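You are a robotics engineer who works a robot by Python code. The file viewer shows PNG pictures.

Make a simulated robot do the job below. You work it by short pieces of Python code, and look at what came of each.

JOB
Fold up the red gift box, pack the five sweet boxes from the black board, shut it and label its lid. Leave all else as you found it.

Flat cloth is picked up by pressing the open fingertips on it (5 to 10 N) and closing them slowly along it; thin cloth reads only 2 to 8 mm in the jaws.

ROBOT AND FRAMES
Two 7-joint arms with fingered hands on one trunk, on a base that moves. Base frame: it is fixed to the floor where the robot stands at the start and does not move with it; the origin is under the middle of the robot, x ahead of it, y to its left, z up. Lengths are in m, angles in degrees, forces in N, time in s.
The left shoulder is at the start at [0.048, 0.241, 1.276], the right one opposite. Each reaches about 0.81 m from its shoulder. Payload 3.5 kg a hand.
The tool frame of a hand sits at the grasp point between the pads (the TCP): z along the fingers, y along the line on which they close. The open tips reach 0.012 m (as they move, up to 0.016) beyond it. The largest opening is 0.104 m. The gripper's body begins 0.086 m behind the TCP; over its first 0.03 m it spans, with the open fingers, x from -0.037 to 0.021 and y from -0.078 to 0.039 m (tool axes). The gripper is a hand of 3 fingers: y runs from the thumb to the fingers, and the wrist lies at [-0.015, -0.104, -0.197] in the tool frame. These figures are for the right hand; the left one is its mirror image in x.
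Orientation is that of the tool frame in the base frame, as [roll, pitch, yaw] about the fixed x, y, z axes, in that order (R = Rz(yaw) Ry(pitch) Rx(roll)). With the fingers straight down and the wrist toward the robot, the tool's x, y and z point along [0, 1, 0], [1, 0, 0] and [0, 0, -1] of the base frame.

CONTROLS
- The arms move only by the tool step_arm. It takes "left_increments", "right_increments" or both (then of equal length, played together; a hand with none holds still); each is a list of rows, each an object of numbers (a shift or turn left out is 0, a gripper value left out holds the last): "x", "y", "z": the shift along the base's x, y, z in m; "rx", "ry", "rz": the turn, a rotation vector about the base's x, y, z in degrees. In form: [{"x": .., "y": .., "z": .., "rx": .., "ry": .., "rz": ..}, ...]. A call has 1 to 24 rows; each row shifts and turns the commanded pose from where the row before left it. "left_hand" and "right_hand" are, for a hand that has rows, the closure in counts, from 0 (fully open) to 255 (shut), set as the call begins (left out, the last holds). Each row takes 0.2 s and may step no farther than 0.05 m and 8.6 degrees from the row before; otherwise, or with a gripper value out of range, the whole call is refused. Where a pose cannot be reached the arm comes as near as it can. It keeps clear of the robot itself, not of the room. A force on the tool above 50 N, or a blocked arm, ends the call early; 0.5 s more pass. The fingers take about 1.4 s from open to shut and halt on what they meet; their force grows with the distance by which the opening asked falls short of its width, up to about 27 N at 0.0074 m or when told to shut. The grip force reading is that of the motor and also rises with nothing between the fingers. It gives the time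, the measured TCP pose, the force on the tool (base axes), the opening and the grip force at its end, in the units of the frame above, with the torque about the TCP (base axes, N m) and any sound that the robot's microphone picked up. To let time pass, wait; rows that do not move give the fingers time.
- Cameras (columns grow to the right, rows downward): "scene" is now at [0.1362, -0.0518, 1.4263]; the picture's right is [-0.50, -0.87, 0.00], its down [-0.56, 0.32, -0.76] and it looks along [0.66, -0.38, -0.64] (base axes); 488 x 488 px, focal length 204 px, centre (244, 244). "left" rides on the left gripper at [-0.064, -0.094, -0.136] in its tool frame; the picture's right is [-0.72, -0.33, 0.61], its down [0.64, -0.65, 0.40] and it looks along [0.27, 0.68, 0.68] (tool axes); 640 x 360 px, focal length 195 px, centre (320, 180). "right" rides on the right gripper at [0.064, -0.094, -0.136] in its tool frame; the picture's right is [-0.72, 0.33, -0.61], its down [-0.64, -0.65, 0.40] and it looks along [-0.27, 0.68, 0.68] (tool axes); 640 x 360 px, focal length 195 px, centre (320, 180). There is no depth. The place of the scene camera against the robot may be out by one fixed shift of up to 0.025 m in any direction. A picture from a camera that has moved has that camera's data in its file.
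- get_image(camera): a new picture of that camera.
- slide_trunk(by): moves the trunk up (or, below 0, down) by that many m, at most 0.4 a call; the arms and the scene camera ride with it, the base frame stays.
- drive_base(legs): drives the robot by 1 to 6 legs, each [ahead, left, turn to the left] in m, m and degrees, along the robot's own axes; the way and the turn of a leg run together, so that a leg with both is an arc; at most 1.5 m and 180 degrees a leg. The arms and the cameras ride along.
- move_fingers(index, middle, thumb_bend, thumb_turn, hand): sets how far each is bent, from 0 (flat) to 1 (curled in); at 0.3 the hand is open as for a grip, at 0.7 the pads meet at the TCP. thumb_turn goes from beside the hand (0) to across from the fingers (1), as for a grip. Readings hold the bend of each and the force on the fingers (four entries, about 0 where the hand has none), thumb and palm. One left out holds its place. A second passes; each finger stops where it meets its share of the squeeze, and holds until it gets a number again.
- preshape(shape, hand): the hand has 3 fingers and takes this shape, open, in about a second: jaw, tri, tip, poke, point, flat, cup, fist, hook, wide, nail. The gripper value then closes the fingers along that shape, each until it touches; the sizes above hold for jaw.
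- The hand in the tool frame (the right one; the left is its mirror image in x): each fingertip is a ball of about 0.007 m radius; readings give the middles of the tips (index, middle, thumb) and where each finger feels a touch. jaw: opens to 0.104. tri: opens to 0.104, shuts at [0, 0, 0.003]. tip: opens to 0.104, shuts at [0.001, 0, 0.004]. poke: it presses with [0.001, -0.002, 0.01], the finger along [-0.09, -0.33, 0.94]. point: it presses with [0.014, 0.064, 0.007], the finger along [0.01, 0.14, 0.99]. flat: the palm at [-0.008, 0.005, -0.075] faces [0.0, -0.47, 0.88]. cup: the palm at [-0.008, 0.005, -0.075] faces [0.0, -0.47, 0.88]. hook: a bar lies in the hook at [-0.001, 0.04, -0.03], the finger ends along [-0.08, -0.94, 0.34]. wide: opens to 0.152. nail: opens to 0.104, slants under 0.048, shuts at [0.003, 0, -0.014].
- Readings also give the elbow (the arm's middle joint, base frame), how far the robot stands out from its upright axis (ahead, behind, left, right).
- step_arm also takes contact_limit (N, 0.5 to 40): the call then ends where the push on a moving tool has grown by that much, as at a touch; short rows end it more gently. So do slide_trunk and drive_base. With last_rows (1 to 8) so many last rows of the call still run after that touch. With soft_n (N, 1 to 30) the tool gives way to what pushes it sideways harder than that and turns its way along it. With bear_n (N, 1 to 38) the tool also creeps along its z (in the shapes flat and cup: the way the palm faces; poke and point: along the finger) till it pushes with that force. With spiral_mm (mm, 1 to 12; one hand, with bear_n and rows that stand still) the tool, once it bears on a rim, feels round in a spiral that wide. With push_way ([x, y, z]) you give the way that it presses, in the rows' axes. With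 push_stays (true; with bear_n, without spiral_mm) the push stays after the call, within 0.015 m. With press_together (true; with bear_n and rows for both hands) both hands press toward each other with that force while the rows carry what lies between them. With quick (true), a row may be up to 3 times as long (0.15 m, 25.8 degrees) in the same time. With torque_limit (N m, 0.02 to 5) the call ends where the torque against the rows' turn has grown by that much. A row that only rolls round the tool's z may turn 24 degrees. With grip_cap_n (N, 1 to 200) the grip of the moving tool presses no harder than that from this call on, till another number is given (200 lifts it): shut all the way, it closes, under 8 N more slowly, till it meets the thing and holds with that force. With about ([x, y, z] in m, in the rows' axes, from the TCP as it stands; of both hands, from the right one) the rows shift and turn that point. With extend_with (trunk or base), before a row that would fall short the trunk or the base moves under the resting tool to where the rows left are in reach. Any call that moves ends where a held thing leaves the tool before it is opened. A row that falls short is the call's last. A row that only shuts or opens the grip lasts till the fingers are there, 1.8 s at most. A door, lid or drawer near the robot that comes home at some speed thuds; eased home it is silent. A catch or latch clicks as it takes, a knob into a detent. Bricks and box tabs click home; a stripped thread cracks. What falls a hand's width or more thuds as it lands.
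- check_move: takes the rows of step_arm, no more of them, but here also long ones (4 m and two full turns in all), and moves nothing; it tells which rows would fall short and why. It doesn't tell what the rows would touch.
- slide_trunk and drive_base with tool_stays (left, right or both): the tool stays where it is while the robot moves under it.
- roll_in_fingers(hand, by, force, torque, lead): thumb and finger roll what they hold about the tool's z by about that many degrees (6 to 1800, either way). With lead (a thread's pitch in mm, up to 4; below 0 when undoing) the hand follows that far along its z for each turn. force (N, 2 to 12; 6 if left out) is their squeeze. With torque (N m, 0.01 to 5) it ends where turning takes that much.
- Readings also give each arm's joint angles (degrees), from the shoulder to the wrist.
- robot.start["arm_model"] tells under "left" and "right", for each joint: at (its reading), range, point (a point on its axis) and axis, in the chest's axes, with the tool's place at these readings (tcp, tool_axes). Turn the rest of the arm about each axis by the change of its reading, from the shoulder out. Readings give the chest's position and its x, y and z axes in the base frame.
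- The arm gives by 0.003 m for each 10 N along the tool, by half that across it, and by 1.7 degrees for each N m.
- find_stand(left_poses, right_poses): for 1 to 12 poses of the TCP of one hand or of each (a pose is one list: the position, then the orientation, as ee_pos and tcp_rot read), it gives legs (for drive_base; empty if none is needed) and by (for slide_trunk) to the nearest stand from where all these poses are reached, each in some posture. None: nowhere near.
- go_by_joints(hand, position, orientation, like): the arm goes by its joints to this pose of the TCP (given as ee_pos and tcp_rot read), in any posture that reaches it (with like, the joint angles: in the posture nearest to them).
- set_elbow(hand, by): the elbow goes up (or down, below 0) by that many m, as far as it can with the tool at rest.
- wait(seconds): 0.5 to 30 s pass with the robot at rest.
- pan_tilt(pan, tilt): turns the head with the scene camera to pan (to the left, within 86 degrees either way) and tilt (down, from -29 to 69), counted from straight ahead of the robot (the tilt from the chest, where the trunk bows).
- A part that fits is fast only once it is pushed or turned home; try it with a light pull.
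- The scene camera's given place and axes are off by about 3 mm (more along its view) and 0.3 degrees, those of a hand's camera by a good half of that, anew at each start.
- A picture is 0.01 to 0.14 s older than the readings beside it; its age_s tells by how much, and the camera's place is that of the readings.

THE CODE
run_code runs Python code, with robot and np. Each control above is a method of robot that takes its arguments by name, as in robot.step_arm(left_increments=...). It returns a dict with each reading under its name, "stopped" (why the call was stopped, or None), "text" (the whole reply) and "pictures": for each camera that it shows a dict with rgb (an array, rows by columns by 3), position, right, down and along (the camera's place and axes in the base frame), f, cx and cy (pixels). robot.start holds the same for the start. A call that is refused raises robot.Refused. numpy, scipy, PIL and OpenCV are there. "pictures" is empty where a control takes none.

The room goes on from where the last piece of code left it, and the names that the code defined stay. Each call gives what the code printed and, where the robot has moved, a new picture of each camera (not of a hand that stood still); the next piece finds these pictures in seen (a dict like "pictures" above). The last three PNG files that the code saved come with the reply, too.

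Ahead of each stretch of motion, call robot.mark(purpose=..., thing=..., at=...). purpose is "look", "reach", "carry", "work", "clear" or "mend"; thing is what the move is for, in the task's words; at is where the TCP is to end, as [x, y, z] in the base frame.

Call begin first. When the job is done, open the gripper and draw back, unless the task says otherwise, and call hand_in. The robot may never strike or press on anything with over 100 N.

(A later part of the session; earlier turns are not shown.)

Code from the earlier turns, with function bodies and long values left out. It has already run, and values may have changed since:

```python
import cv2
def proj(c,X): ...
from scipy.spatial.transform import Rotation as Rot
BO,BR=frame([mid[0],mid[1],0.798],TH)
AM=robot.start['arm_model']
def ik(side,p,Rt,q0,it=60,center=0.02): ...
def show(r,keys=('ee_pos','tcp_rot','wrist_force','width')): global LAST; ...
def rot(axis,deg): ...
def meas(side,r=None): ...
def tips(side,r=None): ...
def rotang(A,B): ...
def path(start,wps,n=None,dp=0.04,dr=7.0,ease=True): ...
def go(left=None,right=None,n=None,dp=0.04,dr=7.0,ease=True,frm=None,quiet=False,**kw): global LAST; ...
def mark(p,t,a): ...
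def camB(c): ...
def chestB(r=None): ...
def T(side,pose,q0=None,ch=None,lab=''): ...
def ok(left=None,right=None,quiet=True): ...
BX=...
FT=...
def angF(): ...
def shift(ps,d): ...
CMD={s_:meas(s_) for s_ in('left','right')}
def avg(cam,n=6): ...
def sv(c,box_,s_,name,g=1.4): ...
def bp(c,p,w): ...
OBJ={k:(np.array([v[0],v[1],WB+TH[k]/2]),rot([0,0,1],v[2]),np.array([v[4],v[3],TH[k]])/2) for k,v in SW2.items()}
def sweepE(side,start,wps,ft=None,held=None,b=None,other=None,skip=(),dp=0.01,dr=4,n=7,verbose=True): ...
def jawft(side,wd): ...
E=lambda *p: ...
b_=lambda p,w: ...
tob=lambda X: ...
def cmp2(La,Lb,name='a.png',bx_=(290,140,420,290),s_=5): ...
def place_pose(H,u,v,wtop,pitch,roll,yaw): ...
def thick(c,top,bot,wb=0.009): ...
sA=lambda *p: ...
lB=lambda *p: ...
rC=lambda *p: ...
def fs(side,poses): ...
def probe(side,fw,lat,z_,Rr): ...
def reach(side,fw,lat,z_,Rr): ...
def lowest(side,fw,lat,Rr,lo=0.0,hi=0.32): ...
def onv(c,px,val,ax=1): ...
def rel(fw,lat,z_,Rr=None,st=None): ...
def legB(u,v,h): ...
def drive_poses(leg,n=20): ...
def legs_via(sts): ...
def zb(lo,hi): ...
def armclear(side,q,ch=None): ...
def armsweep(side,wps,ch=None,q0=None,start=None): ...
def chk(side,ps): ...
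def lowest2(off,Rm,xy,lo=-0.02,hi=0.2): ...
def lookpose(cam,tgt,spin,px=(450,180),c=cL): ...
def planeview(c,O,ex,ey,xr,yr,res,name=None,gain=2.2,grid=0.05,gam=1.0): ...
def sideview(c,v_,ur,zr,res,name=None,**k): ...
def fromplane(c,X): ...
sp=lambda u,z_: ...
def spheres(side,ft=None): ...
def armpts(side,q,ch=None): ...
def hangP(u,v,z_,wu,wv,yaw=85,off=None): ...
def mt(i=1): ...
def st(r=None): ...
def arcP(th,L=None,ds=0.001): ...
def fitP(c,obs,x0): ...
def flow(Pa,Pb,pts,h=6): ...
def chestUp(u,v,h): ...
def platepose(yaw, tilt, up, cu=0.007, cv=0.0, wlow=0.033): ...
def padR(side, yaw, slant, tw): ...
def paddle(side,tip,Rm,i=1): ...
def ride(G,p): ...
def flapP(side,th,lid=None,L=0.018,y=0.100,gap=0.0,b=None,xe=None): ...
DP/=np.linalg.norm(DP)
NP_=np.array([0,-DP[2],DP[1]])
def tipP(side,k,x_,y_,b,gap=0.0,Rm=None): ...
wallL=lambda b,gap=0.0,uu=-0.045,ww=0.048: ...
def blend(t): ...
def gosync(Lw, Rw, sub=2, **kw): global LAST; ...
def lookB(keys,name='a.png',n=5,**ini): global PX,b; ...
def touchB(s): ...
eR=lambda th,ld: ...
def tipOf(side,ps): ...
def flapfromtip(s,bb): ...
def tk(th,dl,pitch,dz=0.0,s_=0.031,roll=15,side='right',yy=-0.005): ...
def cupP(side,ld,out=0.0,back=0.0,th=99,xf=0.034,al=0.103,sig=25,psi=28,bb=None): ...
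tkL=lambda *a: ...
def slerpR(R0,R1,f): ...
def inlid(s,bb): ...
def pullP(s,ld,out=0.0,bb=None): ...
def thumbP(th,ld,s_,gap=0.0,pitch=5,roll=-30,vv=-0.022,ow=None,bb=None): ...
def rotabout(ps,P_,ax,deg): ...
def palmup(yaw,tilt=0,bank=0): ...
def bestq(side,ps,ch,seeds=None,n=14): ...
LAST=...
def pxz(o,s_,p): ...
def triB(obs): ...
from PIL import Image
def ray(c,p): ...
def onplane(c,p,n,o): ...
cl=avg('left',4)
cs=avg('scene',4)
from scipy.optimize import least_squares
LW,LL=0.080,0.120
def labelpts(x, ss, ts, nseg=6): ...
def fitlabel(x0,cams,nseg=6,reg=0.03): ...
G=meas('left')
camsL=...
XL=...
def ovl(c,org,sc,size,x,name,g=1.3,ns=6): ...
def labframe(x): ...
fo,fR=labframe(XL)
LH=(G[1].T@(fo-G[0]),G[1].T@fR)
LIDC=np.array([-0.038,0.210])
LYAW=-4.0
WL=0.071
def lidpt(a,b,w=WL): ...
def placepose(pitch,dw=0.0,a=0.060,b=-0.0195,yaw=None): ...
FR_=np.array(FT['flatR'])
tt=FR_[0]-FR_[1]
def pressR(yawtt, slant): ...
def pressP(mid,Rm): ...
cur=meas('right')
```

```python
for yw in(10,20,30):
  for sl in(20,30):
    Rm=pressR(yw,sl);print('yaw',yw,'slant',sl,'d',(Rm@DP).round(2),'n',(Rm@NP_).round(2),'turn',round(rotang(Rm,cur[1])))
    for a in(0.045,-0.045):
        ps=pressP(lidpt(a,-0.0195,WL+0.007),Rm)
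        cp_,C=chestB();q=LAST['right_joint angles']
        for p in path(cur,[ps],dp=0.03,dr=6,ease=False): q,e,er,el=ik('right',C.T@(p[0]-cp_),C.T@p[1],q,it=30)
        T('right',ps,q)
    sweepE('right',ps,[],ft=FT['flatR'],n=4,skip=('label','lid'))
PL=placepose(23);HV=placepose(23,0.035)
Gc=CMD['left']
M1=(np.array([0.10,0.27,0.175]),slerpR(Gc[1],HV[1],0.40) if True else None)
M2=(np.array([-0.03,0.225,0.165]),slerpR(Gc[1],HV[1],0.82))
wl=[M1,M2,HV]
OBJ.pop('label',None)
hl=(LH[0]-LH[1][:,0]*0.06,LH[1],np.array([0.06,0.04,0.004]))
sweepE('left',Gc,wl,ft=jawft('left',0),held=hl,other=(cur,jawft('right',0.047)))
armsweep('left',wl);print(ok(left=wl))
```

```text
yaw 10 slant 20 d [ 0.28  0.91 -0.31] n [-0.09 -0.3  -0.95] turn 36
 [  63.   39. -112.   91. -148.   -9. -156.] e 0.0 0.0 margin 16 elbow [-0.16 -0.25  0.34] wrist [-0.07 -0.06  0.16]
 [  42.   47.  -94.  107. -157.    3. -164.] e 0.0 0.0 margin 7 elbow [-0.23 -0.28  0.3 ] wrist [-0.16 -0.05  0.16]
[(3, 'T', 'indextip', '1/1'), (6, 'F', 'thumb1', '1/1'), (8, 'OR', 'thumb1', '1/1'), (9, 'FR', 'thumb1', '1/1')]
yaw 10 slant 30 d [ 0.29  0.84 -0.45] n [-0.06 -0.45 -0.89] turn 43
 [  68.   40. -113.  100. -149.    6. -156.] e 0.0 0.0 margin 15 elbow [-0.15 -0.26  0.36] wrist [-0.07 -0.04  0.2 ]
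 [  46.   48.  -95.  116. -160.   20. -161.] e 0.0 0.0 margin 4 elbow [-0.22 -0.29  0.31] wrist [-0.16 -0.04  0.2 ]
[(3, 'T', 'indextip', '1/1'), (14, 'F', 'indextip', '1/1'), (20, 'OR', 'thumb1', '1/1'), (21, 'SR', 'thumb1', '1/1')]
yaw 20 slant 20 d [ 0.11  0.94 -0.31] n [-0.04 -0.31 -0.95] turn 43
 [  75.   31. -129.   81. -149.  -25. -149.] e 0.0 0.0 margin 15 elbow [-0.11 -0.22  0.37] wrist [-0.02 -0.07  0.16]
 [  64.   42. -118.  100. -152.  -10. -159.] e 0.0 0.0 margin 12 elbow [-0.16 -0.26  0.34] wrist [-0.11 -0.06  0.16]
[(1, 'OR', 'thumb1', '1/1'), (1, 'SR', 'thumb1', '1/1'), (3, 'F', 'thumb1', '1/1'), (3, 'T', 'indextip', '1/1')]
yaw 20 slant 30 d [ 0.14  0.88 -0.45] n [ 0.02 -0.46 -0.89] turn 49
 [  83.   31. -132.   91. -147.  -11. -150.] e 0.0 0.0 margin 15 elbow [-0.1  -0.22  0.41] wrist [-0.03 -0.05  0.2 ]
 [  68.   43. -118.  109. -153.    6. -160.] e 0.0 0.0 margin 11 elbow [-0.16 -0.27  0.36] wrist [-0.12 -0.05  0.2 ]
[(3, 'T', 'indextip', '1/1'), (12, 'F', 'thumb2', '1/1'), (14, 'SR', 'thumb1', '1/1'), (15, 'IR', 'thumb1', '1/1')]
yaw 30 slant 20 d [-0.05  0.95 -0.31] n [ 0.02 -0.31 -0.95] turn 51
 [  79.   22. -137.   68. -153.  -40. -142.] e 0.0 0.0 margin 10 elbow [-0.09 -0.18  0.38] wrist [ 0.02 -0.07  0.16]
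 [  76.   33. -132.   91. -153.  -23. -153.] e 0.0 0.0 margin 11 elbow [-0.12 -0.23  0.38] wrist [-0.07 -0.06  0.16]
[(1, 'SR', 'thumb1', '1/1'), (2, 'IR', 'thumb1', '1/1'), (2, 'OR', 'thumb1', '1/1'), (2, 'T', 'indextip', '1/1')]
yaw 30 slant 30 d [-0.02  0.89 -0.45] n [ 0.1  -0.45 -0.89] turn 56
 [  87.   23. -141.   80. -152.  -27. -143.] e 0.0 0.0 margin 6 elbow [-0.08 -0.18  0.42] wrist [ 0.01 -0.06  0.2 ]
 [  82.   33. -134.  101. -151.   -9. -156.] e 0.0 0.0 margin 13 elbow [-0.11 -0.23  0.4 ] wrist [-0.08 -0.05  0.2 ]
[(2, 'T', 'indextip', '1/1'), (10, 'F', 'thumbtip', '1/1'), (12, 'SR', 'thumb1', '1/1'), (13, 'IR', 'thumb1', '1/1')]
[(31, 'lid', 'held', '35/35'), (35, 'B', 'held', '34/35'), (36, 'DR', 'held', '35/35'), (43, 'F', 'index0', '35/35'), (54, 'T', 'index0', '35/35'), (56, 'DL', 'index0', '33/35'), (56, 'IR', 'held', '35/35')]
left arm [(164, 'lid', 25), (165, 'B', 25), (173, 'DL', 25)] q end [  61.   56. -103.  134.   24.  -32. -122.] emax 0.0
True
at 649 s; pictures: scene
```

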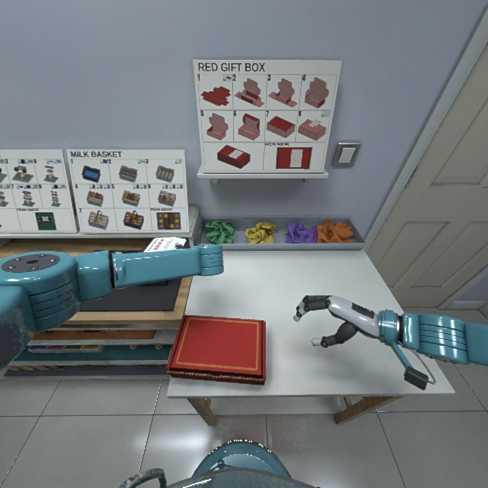

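```python
mark('carry','label',HV[0])
r=go(left=wl,n=18)
print(touchB('left'))
cl=avg('left',4); cr=avg('right',4); cs=avg('scene',4)
sv(cl,(240,60,520,300),4,'a.png',1.3)
sv(cr,(160,110,320,300),5,'b.png',1.2)
sv(cs,(150,280,290,400),8,'c.png',1.0)
```

```text
>> left joints allow a turn about the tool's z of: [130.0, -310.0]
  >> stops so far: 1, the hardest at 79 N
left err mm [-2.2  1.4  0.3] deg 0.3
t 652.9 stopped: None
L B [-0.0804  0.2152  0.1508] z [ 0.59 -0.79 -0.15] y [-0.35 -0.09 -0.93] F [-0.5 -0.3 -0.7] w 0.0001 ff [8.0, 3.7, 0.0, 0.0, 11.9, 0.0] q [  78.   52. -123.  135.    8.  -29. -100.]
R B [-0.0477  0.0052  0.1689] z [-0.01  0.65 -0.76] y [0.71 0.54 0.45] F [ 0.   0.4 -0.3] w 0.0473 ff [0.0, 0.1, 0.0, 0.0, 0.0, 0.0] q [  71.   72. -110.  118. -150.  -14. -123.]
[array([-0.0727,  0.2164,  0.1504]), array([-0.0879,  0.2053,  0.1548]), array([-0.077 ,  0.2133,  0.1512])]
at 653 s; pictures: scene, left, a.png, b.png, c.png
```

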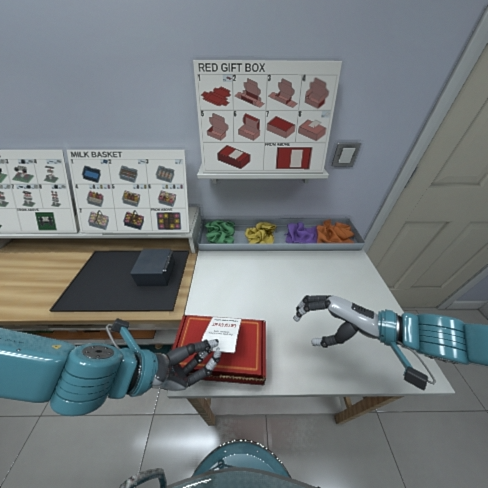

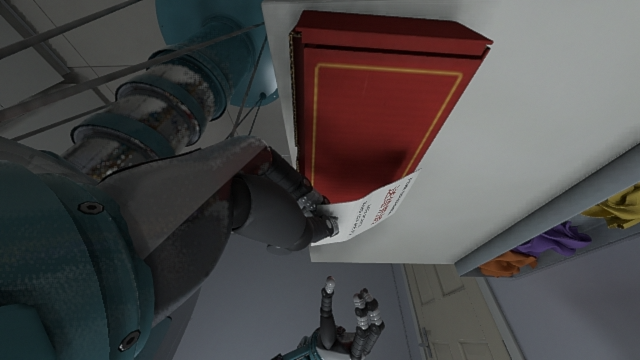

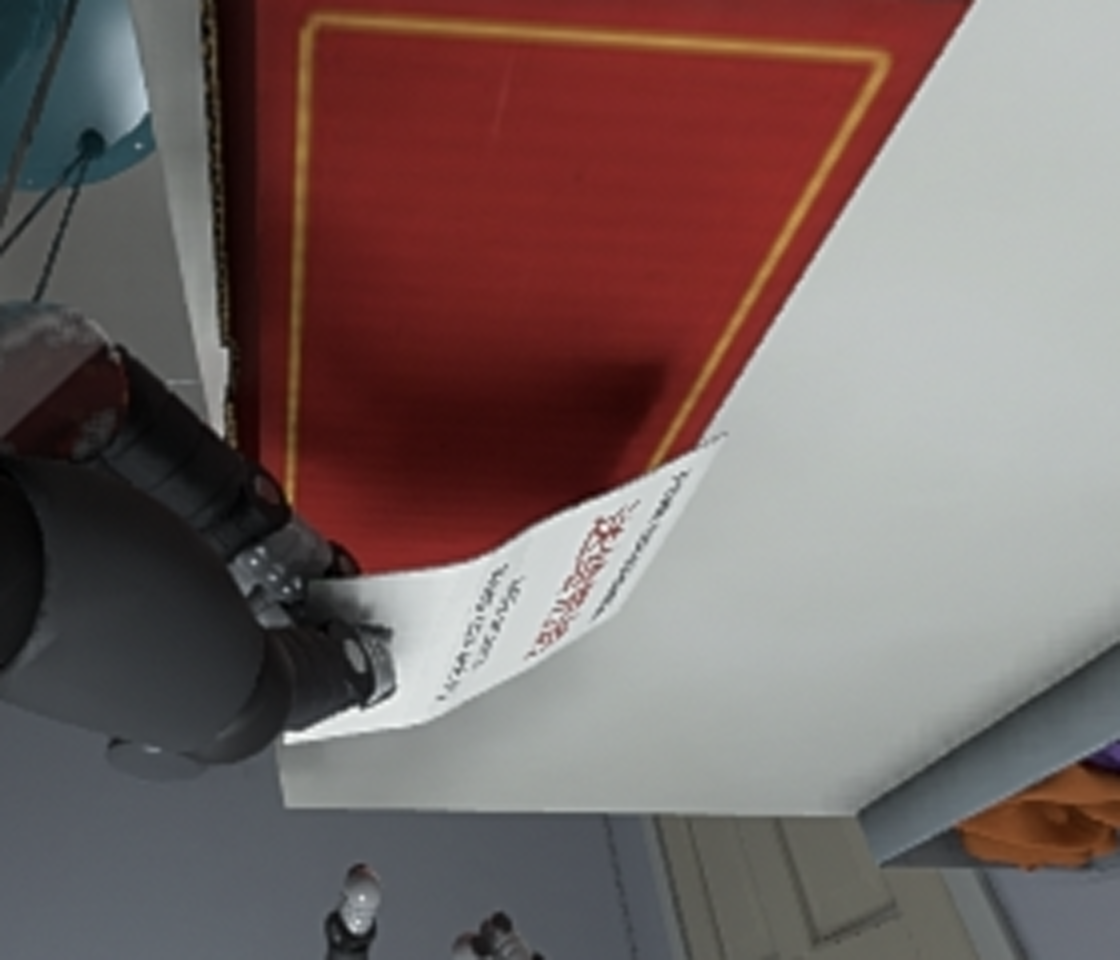

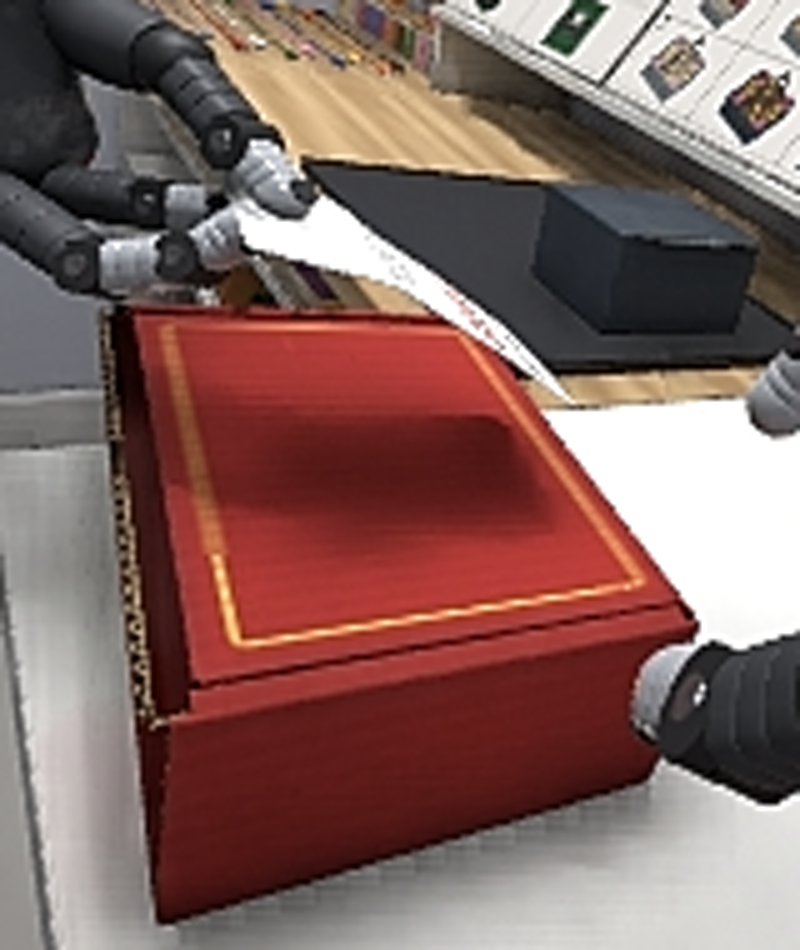

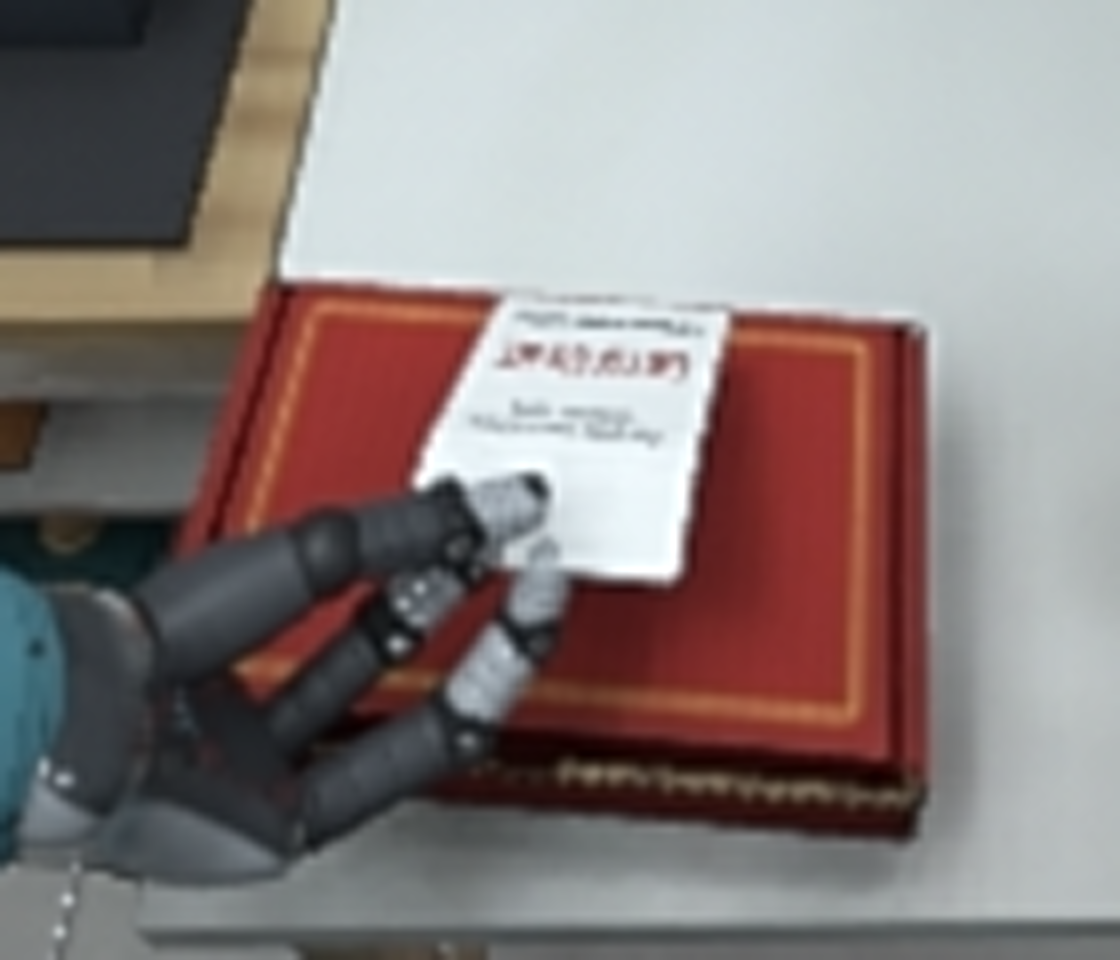

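```python
from scipy import ndimage as ndi
def goldscore(c):
    im=c['rgb'].astype(float);return im[...,1]/(im[...,0]+8)*((im[...,0]-im[...,2])>0.3*im[...,0])*(im[...,0]>35)
def goldpts(c,C0,yaw,w,ha=0.058,hb=0.098,n=40,sr=0.005):
    # measured centre points of the gold lines (pixels), by side
    cb=camB(c);im=c['rgb'].astype(np.float32);Rz=rot([0,0,1],yaw);out=[]
    for k,(ax,sg) in enumerate([(0,1),(0,-1),(1,1),(1,-1)]):
        for t in np.linspace(-0.9,0.9,n):
            o=np.linspace(-sr,sr,41)
            loc=np.c_[sg*ha+o,t*hb*np.ones(41),np.zeros(41)] if ax==0 else np.c_[t*ha*np.ones(41),sg*hb+o,np.zeros(41)]
            px=proj(cb,np.r_[C0,w]+loc@Rz.T)
            if px.min()<1 or px[:,0].max()>im.shape[1]-2 or px[:,1].max()>im.shape[0]-2: continue
            ch=[ndi.map_coordinates(im[...,j],[px[:,1],px[:,0]],order=3) for j in range(3)]
            R_,G_,B_=ch
            if (R_<1.35*B_+5).any() or (R_<25).any(): continue
            s=(G_-B_)/(R_.mean());b=np.median(np.r_[s[:3],s[-3:]]);s=s-b
            if s.max()<0.12 or s.argmax()<5 or s.argmax()>35: continue
            wg=np.clip(s-0.4*s.max(),0,None);out.append((k,(px*wg[:,None]).sum(0)/wg.sum()))
    return out
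def linefit(c,pts,w):
    res={}
    for k in range(4):
        P=np.array([bp(c,p,w) for kk,p in pts if kk==k])
        if len(P)<4: res[k]=None;continue
        Q=(P[:,:2]-LIDC)@rot([0,0,1],LYAW)[:2,:2];i,j=(0,1) if k<2 else(1,0)
        pf=np.polyfit(Q[:,j],Q[:,i],1);res[k]=(len(P),round(pf[1]*1000,1),round(np.degrees(pf[0])*(-1 if k<2 else 1),2),round(np.std(Q[:,i]-np.polyval(pf,Q[:,j]))*1000,2))
    return res
GP={}
for nm,c,C0 in(('left',cl,LIDC),('right',cr,LIDC+[-0.001,-0.002]),('scene',cs,LIDC+[0.002,0.003])):
    GP[nm]=goldpts(c,C0,LYAW,WL,sr=0.007)
    for w in(0.069,0.071,0.073): print(nm,w,linefit(c,GP[nm],w))
```

```text
left 0.069 {0: (25, np.float64(62.3), np.float64(-0.76), np.float64(0.03)), 1: (30, np.float64(-55.8), np.float64(-0.57), np.float64(0.04)), 2: (40, np.float64(97.6), np.float64(-0.35), np.float64(0.05)), 3: None}
left 0.071 {0: (25, np.float64(61.0), np.float64(-0.76), np.float64(0.03)), 1: (30, np.float64(-55.8), np.float64(-0.57), np.float64(0.04)), 2: (40, np.float64(98.2), np.float64(-0.35), np.float64(0.05)), 3: None}
left 0.073 {0: (25, np.float64(59.7), np.float64(-0.76), np.float64(0.03)), 1: (30, np.float64(-55.7), np.float64(-0.57), np.float64(0.04)), 2: (40, np.float64(98.9), np.float64(-0.35), np.float64(0.05)), 3: None}
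right 0.069 {0: (27, np.float64(57.0), np.float64(-0.35), np.float64(0.06)), 1: (40, np.float64(-58.6), np.float64(-0.34), np.float64(0.07)), 2: None, 3: (40, np.float64(-98.0), np.float64(-0.3), np.float64(0.25))}
right 0.071 {0: (27, np.float64(55.3), np.float64(-0.35), np.float64(0.06)), 1: (40, np.float64(-59.0), np.float64(-0.34), np.float64(0.07)), 2: None, 3: (40, np.float64(-100.4), np.float64(-0.3), np.float64(0.25))}
right 0.073 {0: (27, np.float64(53.7), np.float64(-0.35), np.float64(0.06)), 1: (40, np.float64(-59.5), np.float64(-0.34), np.float64(0.07)), 2: None, 3: (40, np.float64(-102.7), np.float64(-0.3), np.float64(0.25))}
scene 0.069 {0: (11, np.float64(60.9), np.float64(-0.33), np.float64(0.08)), 1: (24, np.float64(-56.6), np.float64(-0.24), np.float64(0.1)), 2: (9, np.float64(103.8), np.float64(-0.34), np.float64(0.09)), 3: (39, np.float64(-94.3), np.float64(0.02), np.float64(0.19))}
scene 0.071 {0: (11, np.float64(59.9), np.float64(-0.33), np.float64(0.08)), 1: (24, np.float64(-57.2), np.float64(-0.24), np.float64(0.1)), 2: (9, np.float64(103.2), np.float64(-0.34), np.float64(0.09)), 3: (39, np.float64(-94.2), np.float64(0.02), np.float64(0.19))}
scene 0.073 {0: (11, np.float64(58.9), np.float64(-0.33), np.float64(0.08)), 1: (24, np.float64(-57.8), np.float64(-0.24), np.float64(0.1)), 2: (9, np.float64(102.5), np.float64(-0.34), np.float64(0.09)), 3: (39, np.float64(-94.1), np.float64(0.02), np.float64(0.19))}
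at 653 s; pictures: none, as the robot has not moved
```

```python
LYAW=-4.4
def calib(c,pts,rotprior=0.25):
    # small shift + turn of the camera so that the gold frame lies at LIDC/LYAW/WL
    def mk(x):
        c2=dict(c);Rr=Rot.from_rotvec(np.radians(x[3:])).as_matrix();c2['position']=c['position']+BR@(x[:3]/1000)
        for k in('right','down','along'): c2[k]=Rr@c[k]
        return c2
    def res(x):
        c2=mk(x);o=[]
        for k,p in pts:
            q=(bp(c2,p,WL)[:2]-LIDC)@rot([0,0,1],LYAW)[:2,:2]
            o.append((q[0]-[0.058,-0.058][k] if k<2 else q[1]-[0.098,-0.098][k-2])*1000/0.5)
        return np.r_[o,x[:3]/4,x[3:]/rotprior]
    f=least_squares(res,np.zeros(6));print('calib',f.x.round(2),'rms',np.sqrt((f.fun[:-6]**2).mean()).round(2));return mk(f.x)
cl2,cr2,cs2=[calib(c,GP[n]) for n,c in(('left',cl),('right',cr),('scene',cs))]
camsH=[(cl2,(240,60),4,[((0,LW/2),(310,580)),((LL,LW/2),(728,432)),((LL,-LW/2),(612,618)),((0,-LW/2),(284,743))],[(370,574),(420,569),(470,560),(510,538),(550,516),(620,485),(680,455)],[(350,736),(420,724),(470,695),(540,660)],1.0),
       (cr2,(160,110),5,[((0,-LW/2),(242,246)),((LL,-LW/2),(574,402))],[(325,193),(360,220),(400,250)],[(300,262),(360,273),(400,288)],1.0),
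       (cs2,(150,280),8,[((LL,LW/2),(507,293)),((LL,-LW/2),(737,308)),((0,-LW/2),(678,584))],[(412,480),(450,400),(480,340)],[(690,510),(712,420),(725,360)],1.0)]
Gh=meas('left');Rl=Gh[1]@G[1].T@rot([0,0,1],XL[3])@rot([0,1,0],XL[4])@rot([1,0,0],XL[5]);e=Rot.from_matrix(Rl).as_euler('ZYX',degrees=True)
x0=np.r_[Gh[0]+Gh[1]@G[1].T@(XL[:3]-G[0]),e,XL[6:]];print(x0.round(4))
XH,f=fitlabel(x0,camsH);print(XH.round(4),np.sqrt((f**2).mean()).round(2),f.round(1))
def tolid(P): P=np.atleast_2d(P);return np.c_[(P[:,:2]-LIDC)@rot([0,0,1],LYAW)[:2,:2],P[:,2]-WL]*1000
for t in(LW/2,0,-LW/2): print(tolid(labelpts(XH,np.arange(7)*0.02,t)).round(1).tolist())
ovl(cl2,(240,60),4,(280,240),XH,'a.png');ovl(cr2,(190,120),10,(100,90),XH,'b.png',1.0);ovl(cs2,(180,300),12,(80,70),XH,'c.png',1.0)
```

```text
calib [-2.83 -0.17 -1.81 -0.17 -0.09  0.11] rms 0.16
calib [ 0.16 -0.73  2.69  0.01  0.02 -0.05] rms 0.33
calib [ 1.75 -1.74 -2.8  -0.16  0.2  -0.21] rms 0.35
[ -0.0904   0.1954   0.1526  -4.1496   8.1937  -0.0768   4.664   22.8845 -13.412    6.6354  -0.7429]
[ -0.0933   0.2066   0.1588  -7.4277  10.0068  -2.1437   4.4956  29.6912 -24.9905  27.4513 -20.9121] 1.2 [-1.9 -1.2  2.9 -0.3  0.7 -1.6 -1.6  2.  -0.8 -0.7 -0.2  1.7 -0.4  2.5 -1.2  1.8  1.4 -1.9 -0.3  0.  -0.2  1.6  3.7  1.   0.   0.7 -0.7  0.4  0.2
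 -0.5 -0.2  0.   0.8  0.1  0.1 -0.2 -0.2 -0.3  0.2  0.   0.1  0.1  0.9 -0.7  0.8 -0.6]
[[-53.0, 32.3, 86.3], [-33.3, 31.2, 82.8], [-14.0, 30.2, 77.8], [0.3, 29.0, 63.9], [19.2, 27.9, 57.3], [32.9, 26.7, 42.8], [50.8, 25.5, 34.1]]
[[-54.8, -7.7, 87.8], [-35.2, -8.7, 84.3], [-15.8, -9.8, 79.3], [-1.5, -11.0, 65.4], [17.3, -12.1, 58.8], [31.0, -13.2, 44.3], [49.0, -14.4, 35.6]]
[[-56.7, -47.6, 89.3], [-37.0, -48.6, 85.8], [-17.7, -49.7, 80.8], [-3.4, -50.9, 66.8], [15.5, -52.0, 60.3], [29.2, -53.2, 45.7], [47.1, -54.3, 37.0]]
at 653 s; pictures: a.png, b.png, c.png
```

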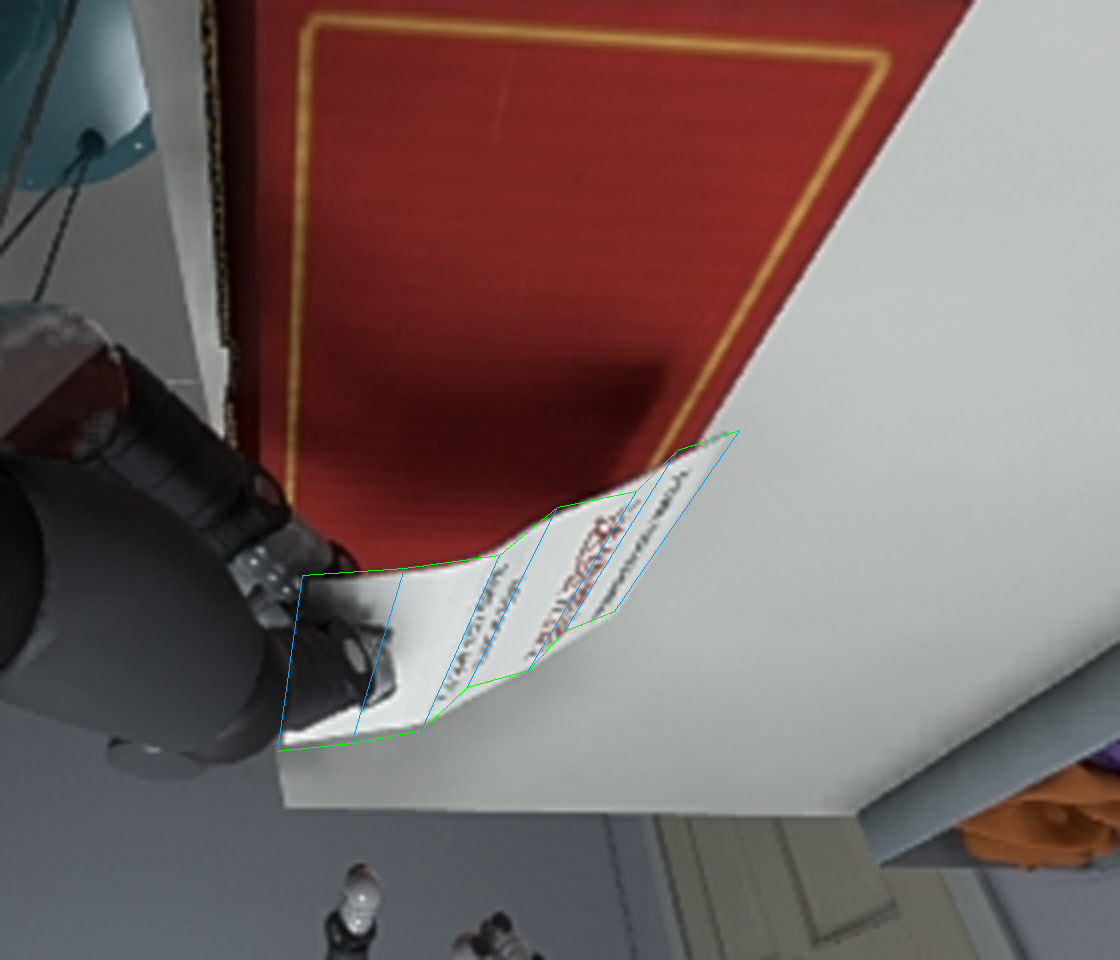

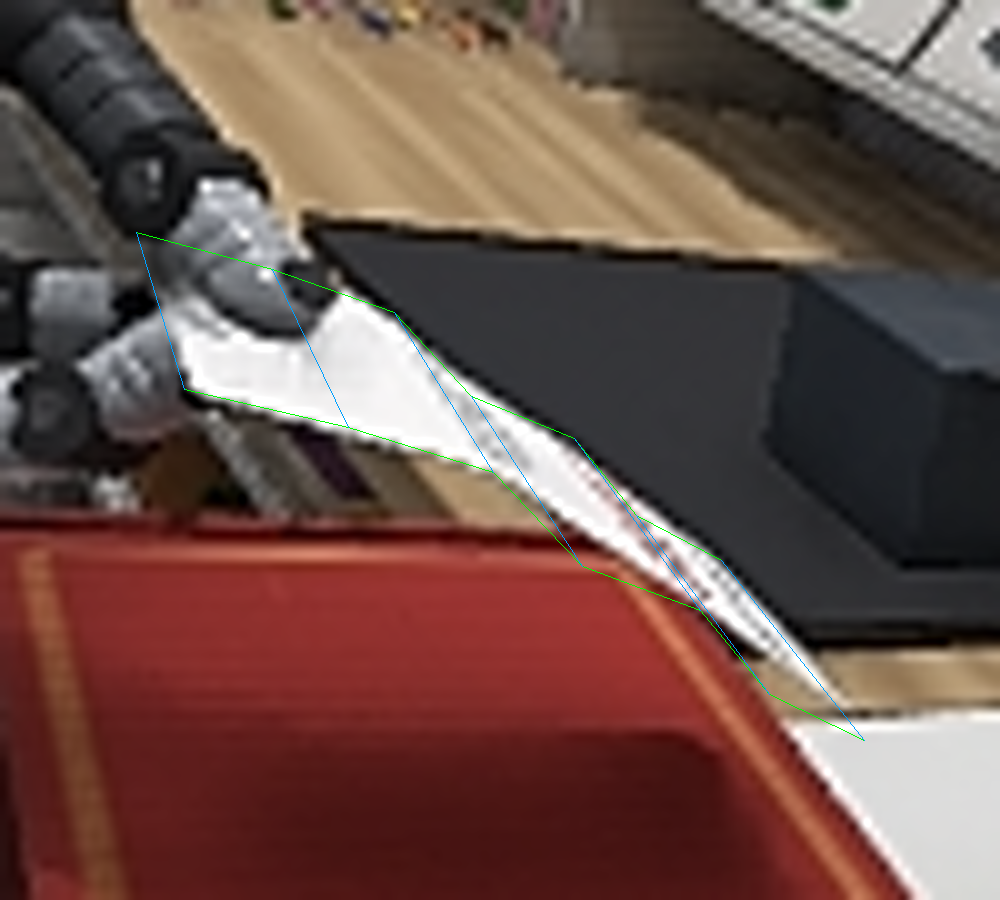

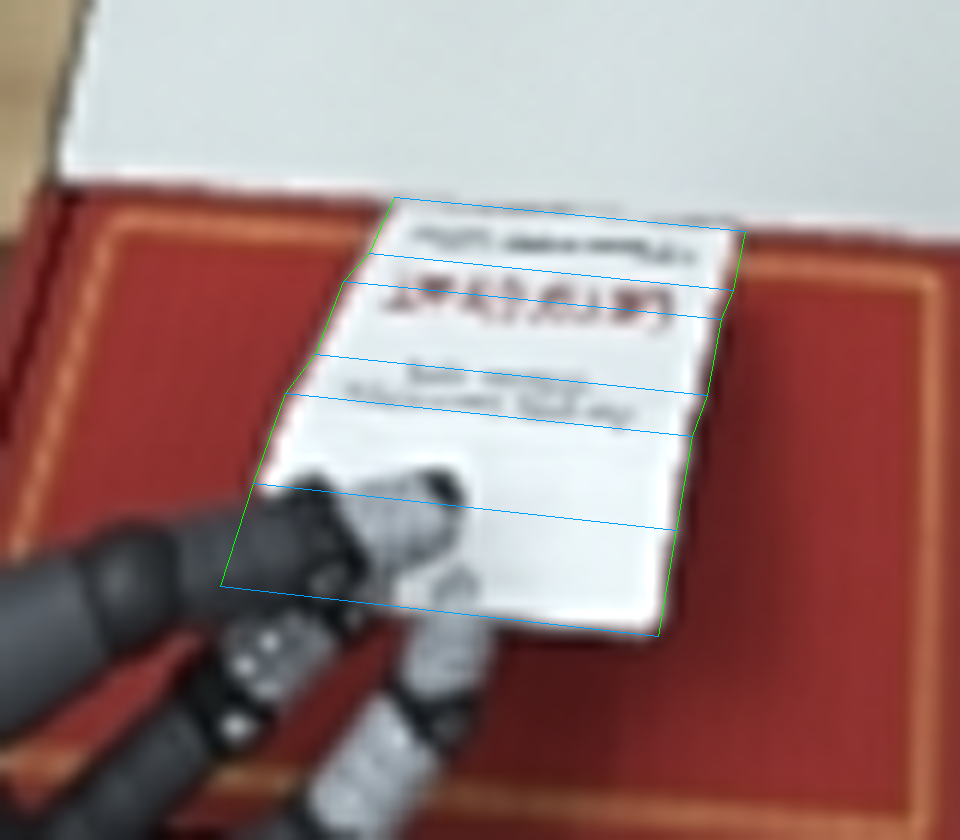

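```python
def fit2(x0,cams,d0=(0.078,0.116),nseg=6,reg=0.06):
    def res(y):
        global LW,LL
        LW,LL=y[-2:];x=y[:-2];S=np.linspace(0,LL,241);o=[]
        for c,org,sc,cor,eL,eR,wt in cams:
            cb=camB(c)
            for (s,t),p in cor: o+=list(wt*(proj(cb,labelpts(x,LL*(s>0),np.sign(t)*LW/2,nseg))[0]-pxz(org,sc,p)))
            for t,E in((LW/2,eL),(-LW/2,eR)):
                Q=proj(cb,labelpts(x,S,t,nseg))
                for p in E:
                    q=np.array(pxz(org,sc,p));D=Q[1:]-Q[:-1];f=np.clip(((q-Q[:-1])*D).sum(1)/(D*D).sum(1),0,1);V=q-Q[:-1]-f[:,None]*D;i=np.linalg.norm(V,axis=1).argmin()
                    o.append(wt*(V[i,0]*D[i,1]-V[i,1]*D[i,0])/np.linalg.norm(D[i]))
        return np.r_[o,reg*np.array(x[6:])]
    f=least_squares(res,np.r_[x0,d0],x_scale=np.r_[[0.001]*3,[1]*(len(x0)-3),0.001,0.001]);res(f.x);return f.x[:-2],f.fun
camsH[1]=(cr2,(190,120),10,[((0,-1),(185,386)),((1,-1),(845,705))],[(342,288),(395,312),(450,378),(560,440),(650,520)],[(300,420),(420,450),(490,478),(570,525),(680,600),(760,652)],1.0)
for ns in(5,8,6):
    XH,f=fit2(np.r_[x0[:6],np.ones(ns-1)*3],camsH,nseg=ns);print(ns,XH.round(4),round(LW,4),round(LL,4),np.sqrt((f**2).mean()).round(2))
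print(f.round(1))
for t in(LW/2,0,-LW/2): print(tolid(labelpts(XH,np.arange(7)*LL/6,t)).round(1).tolist())
ovl(cl2,(280,140),6,(170,130),XH,'a.png');ovl(cr2,(190,120),10,(100,90),XH,'b.png',1.0);ovl(cs2,(180,300),12,(80,70),XH,'c.png',1.0)
print(tolid(tips('left')),tolid(np.array(touchB('left'))))
```

```text
5 [-0.0921  0.2065  0.1582 -6.5574  8.3341 -2.3453 15.6829 10.9579 -3.9392  0.6968] 0.0782 0.1125 0.86
8 [ -0.0922   0.2063   0.1583  -6.6183  10.106   -2.3033  -0.7228  17.3797   9.5675  -5.968   -0.7539   8.0519 -10.0228] 0.0781 0.1127 0.75
6 [-0.0922  0.2064  0.1583 -6.5633  9.562  -2.2866  6.755  19.8458 -6.3564  4.3286 -4.0852] 0.0779 0.1126 0.79
[-1.3 -1.   0.3  1.3 -0.1 -0.6  0.1  1.4 -0.6 -0.7 -0.6  0.9  0.6  0.9  0.7  1.4  0.4 -0.5 -1.1  1.3  0.6  0.3  1.3  1.1  1.  -0.6  0.4 -0.8 -0.6
 -0.1 -0.3  0.9  0.5  0.9 -1.1  0.6 -1.   1.  -0.2 -0.8  0.2 -0.2 -0.3 -0.4 -0.8 -0.8  0.4  1.2 -0.4  0.3 -0.2]
[[-52.5, 31.1, 85.8], [-34.0, 30.4, 82.6], [-16.0, 29.7, 77.4], [-0.9, 28.8, 66.3], [15.3, 27.9, 57.0], [30.9, 27.0, 46.5], [47.1, 26.1, 37.1]]
[[-53.7, -7.8, 87.3], [-35.3, -8.5, 84.2], [-17.3, -9.3, 78.9], [-2.1, -10.2, 67.8], [14.1, -11.0, 58.5], [29.6, -11.9, 48.0], [45.9, -12.8, 38.6]]
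[[-55.0, -46.7, 88.8], [-36.5, -47.4, 85.7], [-18.5, -48.2, 80.4], [-3.3, -49.1, 69.4], [12.9, -50.0, 60.0], [28.4, -50.9, 49.5], [44.7, -51.7, 40.1]]
[[-36.6641   3.0525  74.5317]
 [-49.5531  -8.0646  78.9572]
 [-38.1186   0.4596  86.017 ]] [[-35.0689   3.7348  79.4388]
 [-49.4184  -8.501   83.7916]
 [-39.1768   0.2881  80.204 ]]
at 653 s; pictures: a.png, b.png, c.png
```

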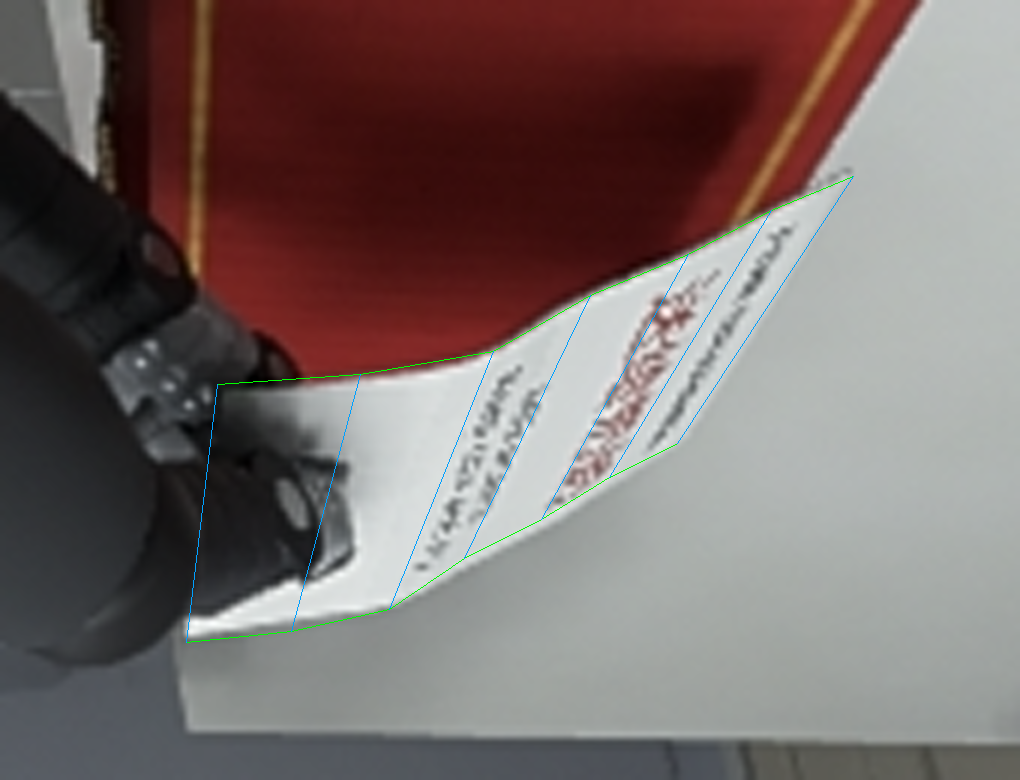

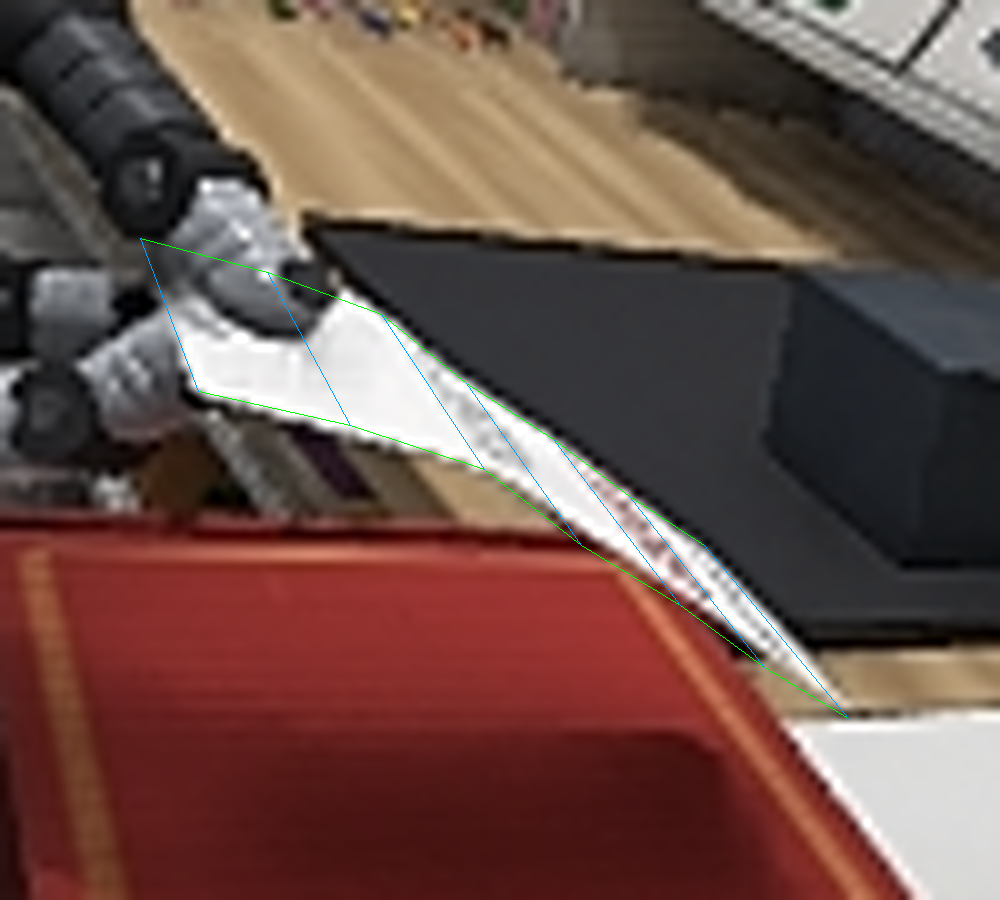

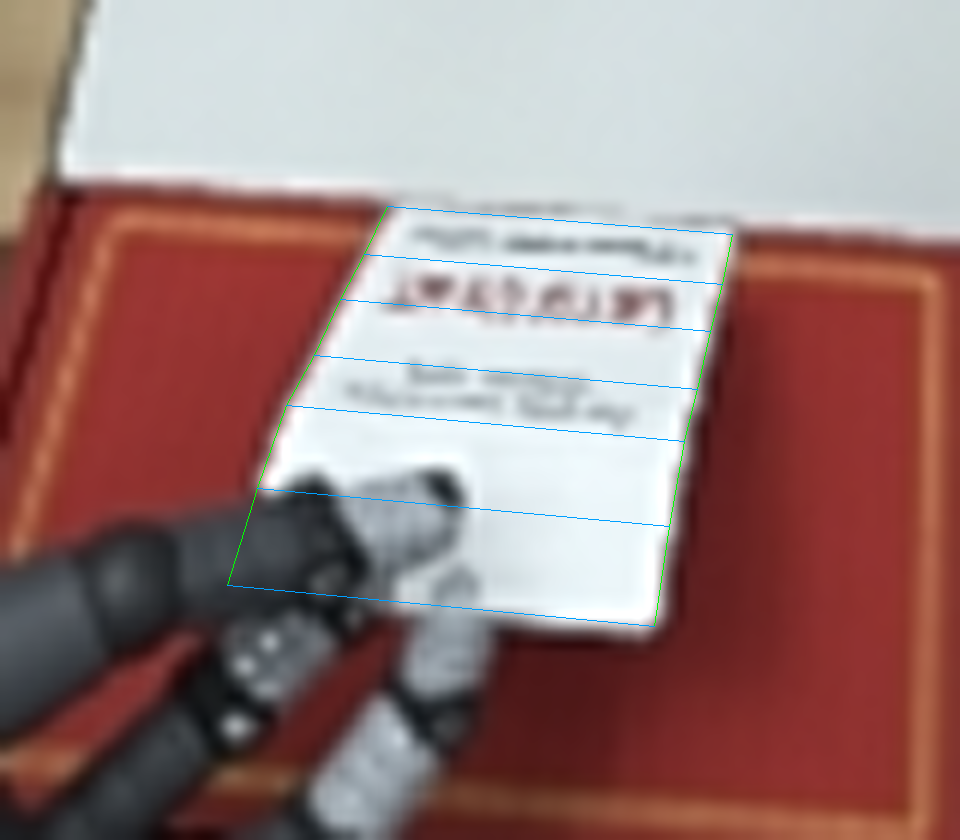

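```python
BX.update(u=-0.0425,v=0.210,yaw=LYAW)
Gh=meas('left');fo,fR=labframe(XH);LH=(Gh[1].T@(fo-Gh[0]),Gh[1].T@fR)
pit=np.degrees(np.arcsin(-fR[2,0]));print('chord pitch',pit)
AF=0.0575
PL=placepose(pit,0.0,a=AF);PH=placepose(pit,0.008,a=AF)
print(PL[0],PL[1].round(2),rotang(PL[1],Gh[1]));T('left',PL)
sweepE('left',Gh,[PH,PL],ft=jawft('left',0),n=4)
WD=shift(PL,[-0.032,0.028,0.004]);T('left',WD)
sweepE('left',PL,[WD],ft=jawft('left',0.010),n=4)
RP=pressR(14,30)
def idxP(a,b,h,Rm=None):
    Rm=RP if Rm is None else Rm
    return (lidpt(a,b,WL+0.0075+h)-Rm@FR_[0],Rm)
RH=idxP(0.052,-0.070,0.040);RA=idxP(0.049,-0.0195,0.014);RD=idxP(0.049,-0.0195,0.0)
for p in(RH,RA,RD): T('right',p)
sweepE('right',CMD['right'],[RH,RA,RD],ft=FT['flatR'],other=(PL,jawft('left',0)),n=6)
print(tolid(RD[0]+FR_@RP.T))
print(ok(left=[PH],right=[RH]))
```

```text
chord pitch 26.022401020463576
[-0.0701  0.2032  0.1126] [[-0.71 -0.35  0.61]
 [-0.64 -0.06 -0.77]
 [ 0.31 -0.94 -0.18]] 2.875023585341818
 [  61.   49. -108.  128.   14.  -33. -112.] e 0.0 0.0 margin 16 elbow [-0.19  0.61  0.35] wrist [-0.15  0.36  0.24]
[(7, 'F', 'index0', '6/6'), (18, 'lid', 'index1', '6/6'), (19, 'T', 'index1', '6/6'), (31, 'DL', 'index0', '6/6')]
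 [  57.   57. -108.  134.   10.  -33. -114.] e 0.0 0.0 margin 10 elbow [-0.22  0.64  0.36] wrist [-0.19  0.39  0.25]
[(7, 'F', 'index0', '1/6'), (15, 'lid', 'index1', '1/6'), (16, 'T', 'index1', '1/6'), (31, 'DL', 'index0', '1/6')]
 [  89.   42. -133.  100. -147.   -8. -149.] e 0.0 0.0 margin 14 elbow [-0.13 -0.27  0.44] wrist [-0.04 -0.1   0.24]
 [  80.   35. -125.   95. -146.   -3. -152.] e 0.0 0.0 margin 18 elbow [-0.12 -0.24  0.4 ] wrist [-0.04 -0.05  0.21]
 [  78.   34. -124.   93. -146.   -4. -152.] e 0.0 0.0 margin 18 elbow [-0.12 -0.23  0.39] wrist [-0.04 -0.05  0.2 ]
[(0, 'lid', 'indextip', '20/20'), (1, 'B', 'middletip', '20/20'), (13, 'DR', 'thumb2', '20/20'), (15, 'SR', 'thumb1', '20/20'), (16, 'IR', 'thumb1', '20/20'), (17, 'OR', 'thumb1', '20/20')]
[[ 49.     -19.5      7.5   ]
 [ 73.4799 -11.3566   7.5   ]
 [ 13.864  -57.9354  17.8702]]
True
at 653 s; pictures: scene
```

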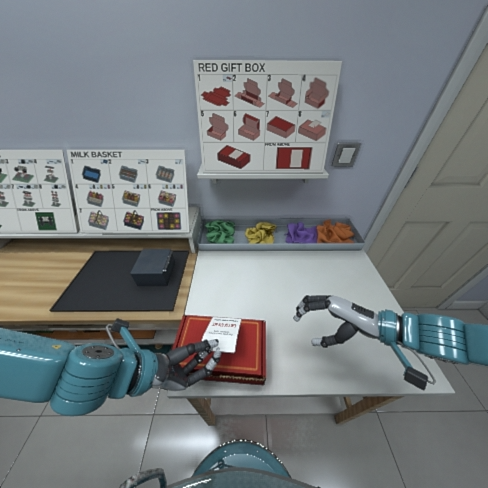

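```python
RP=pressR(18,35)
def labelat(ps,x=None,Gx=None):
    x=XH if x is None else x;Gx=Gh if Gx is None else Gx
    P=np.vstack([labelpts(x,np.linspace(0,LL,30),t) for t in np.linspace(-LW/2,LW/2,17)]);return ps[0]+(P-Gx[0])@Gx[1]@ps[1].T
def labclear(pr,pl):
    nm,Pp,rs=spheres('right',FT['flatR']);X=pr[0]+Pp@pr[1].T;D=np.linalg.norm(X[:,None]-labelat(pl)[None],axis=2).min(1)-rs
    return [(nm[i],round(D[i]*1000)) for i in np.argsort(D)[:4]]
RH=idxP(0.054,-0.075,0.036);RA=idxP(0.050,-0.034,0.014);RD=idxP(0.050,-0.034,0.0)
print(labclear(RH,PH),labclear(RA,PL),labclear(RD,PL));print(tolid(RD[0]+FR_@RP.T).round(1))
cp_,C=chestB();q=LAST['right_joint angles']
for a in(0.05,0.0,-0.05): q=T('right',idxP(a,-0.025,0),q)
sweepE('right',CMD['right'],[RH,RA,RD],ft=FT['flatR'],other=(PL,jawft('left',0)),n=6)
if ok(left=[PH],right=[RH]):
    mark('reach','label',RH[0])
    r=robot.preshape(shape='flat',hand='right');show(r)
    mark('carry','label',PH[0])
    r=go(left=[PH],right=[RH],n=9)
    print(tolid(tips('right')).round(1))
    cl=avg('left',4); cr=avg('right',4); cs=avg('scene',4)
    sv(cl,(240,60,520,300),4,'a.png',1.3)
    sv(cr,(120,60,440,330),3,'b.png',1.2)
    sv(cs,(150,280,290,400),8,'c.png',1.0)
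```

```text
[('indextip', 26), ('index2', 31), ('middletip', 34), ('index2', 36)] [('indextip', 8), ('thumbtip', 10), ('index2', 12), ('index2', 16)] [('indextip', -4), ('index2', 0), ('index2', 5), ('thumbtip', 8)]
[[ 50.  -34.    7.5]
 [ 73.9 -24.2   7.5]
 [ 17.2 -73.9  20. ]]
 [  86.   30. -133.   93. -145.   -5. -150.] e 0.0 0.0 margin 14 elbow [-0.1  -0.22  0.42] wrist [-0.03 -0.04  0.21]
 [  79.   38. -124.  104. -148.    6. -156.] e 0.0 0.0 margin 16 elbow [-0.12 -0.25  0.4 ] wrist [-0.08 -0.04  0.21]
 [  68.   44. -115.  113. -153.   15. -160.] e 0.0 0.0 margin 11 elbow [-0.16 -0.27  0.36] wrist [-0.13 -0.04  0.21]
[(0, 'lid', 'indextip', '20/20'), (1, 'B', 'middletip', '20/20'), (13, 'DR', 'thumbtip', '20/20'), (18, 'SR', 'thumb1', '20/20'), (19, 'IR', 'thumb1', '20/20'), (21, 'OR', 'thumb1', '20/20')]
t 653.8 stopped: None
L B [-0.0803  0.2151  0.1507] z [ 0.59 -0.79 -0.15] y [-0.35 -0.09 -0.93] F [ 0.7 -0.7 -0.5] w 0.0001 ff [8.3, 3.9, 0.0, 0.1, 12.4, 0.1] q [  78.   52. -123.  135.    8.  -29. -100.]
R B [-0.0477  0.0052  0.1689] z [-0.01  0.65 -0.76] y [0.71 0.54 0.45] F [ 1.   1.  -0.3] w 0.096 ff [0.0, 0.1, 0.0, 0.0, 0.0, 0.0] q [  71.   72. -110.  118. -150.  -14. -123.]
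  >> left joints allow a turn about the tool's z of: [140.0, -310.0]
  >> right joints allow a turn about the tool's z of: [50.0, -10.0]
  >> stops so far: 1, the hardest at 79 N
left err mm [ 0.6 -1.7  0.4] deg 0.2
right err mm [-0.2 -0.2  2.1] deg 0.1
t 656.5 stopped: None
L B [-0.0695  0.2015  0.121 ] z [ 0.61 -0.77 -0.18] y [-0.35 -0.06 -0.94] F [-0.3  0.1  0.1] w 0.0001 ff [8.3, 3.9, 0.0, 0.1, 12.3, 0.0] q [  73.   47. -121.  130.    6.  -33.  -98.]
R B [0.0141 0.0394 0.0777] z [ 0.14  0.16 -0.98] y [0.12 0.98 0.18] F [0.1 0.2 0.3] w 0.0001 ff [0.0, 0.0, 0.0, 0.1, 0.1, 0.0] q [  96.   38. -140.  100. -153.   -9. -142.]
[[  54.   -74.7   46.6]
 [  77.8  -65.7   47.3]
 [  21.7 -115.3   58.4]]
at 656 s; pictures: scene, right, left, a.png, b.png, c.png
```

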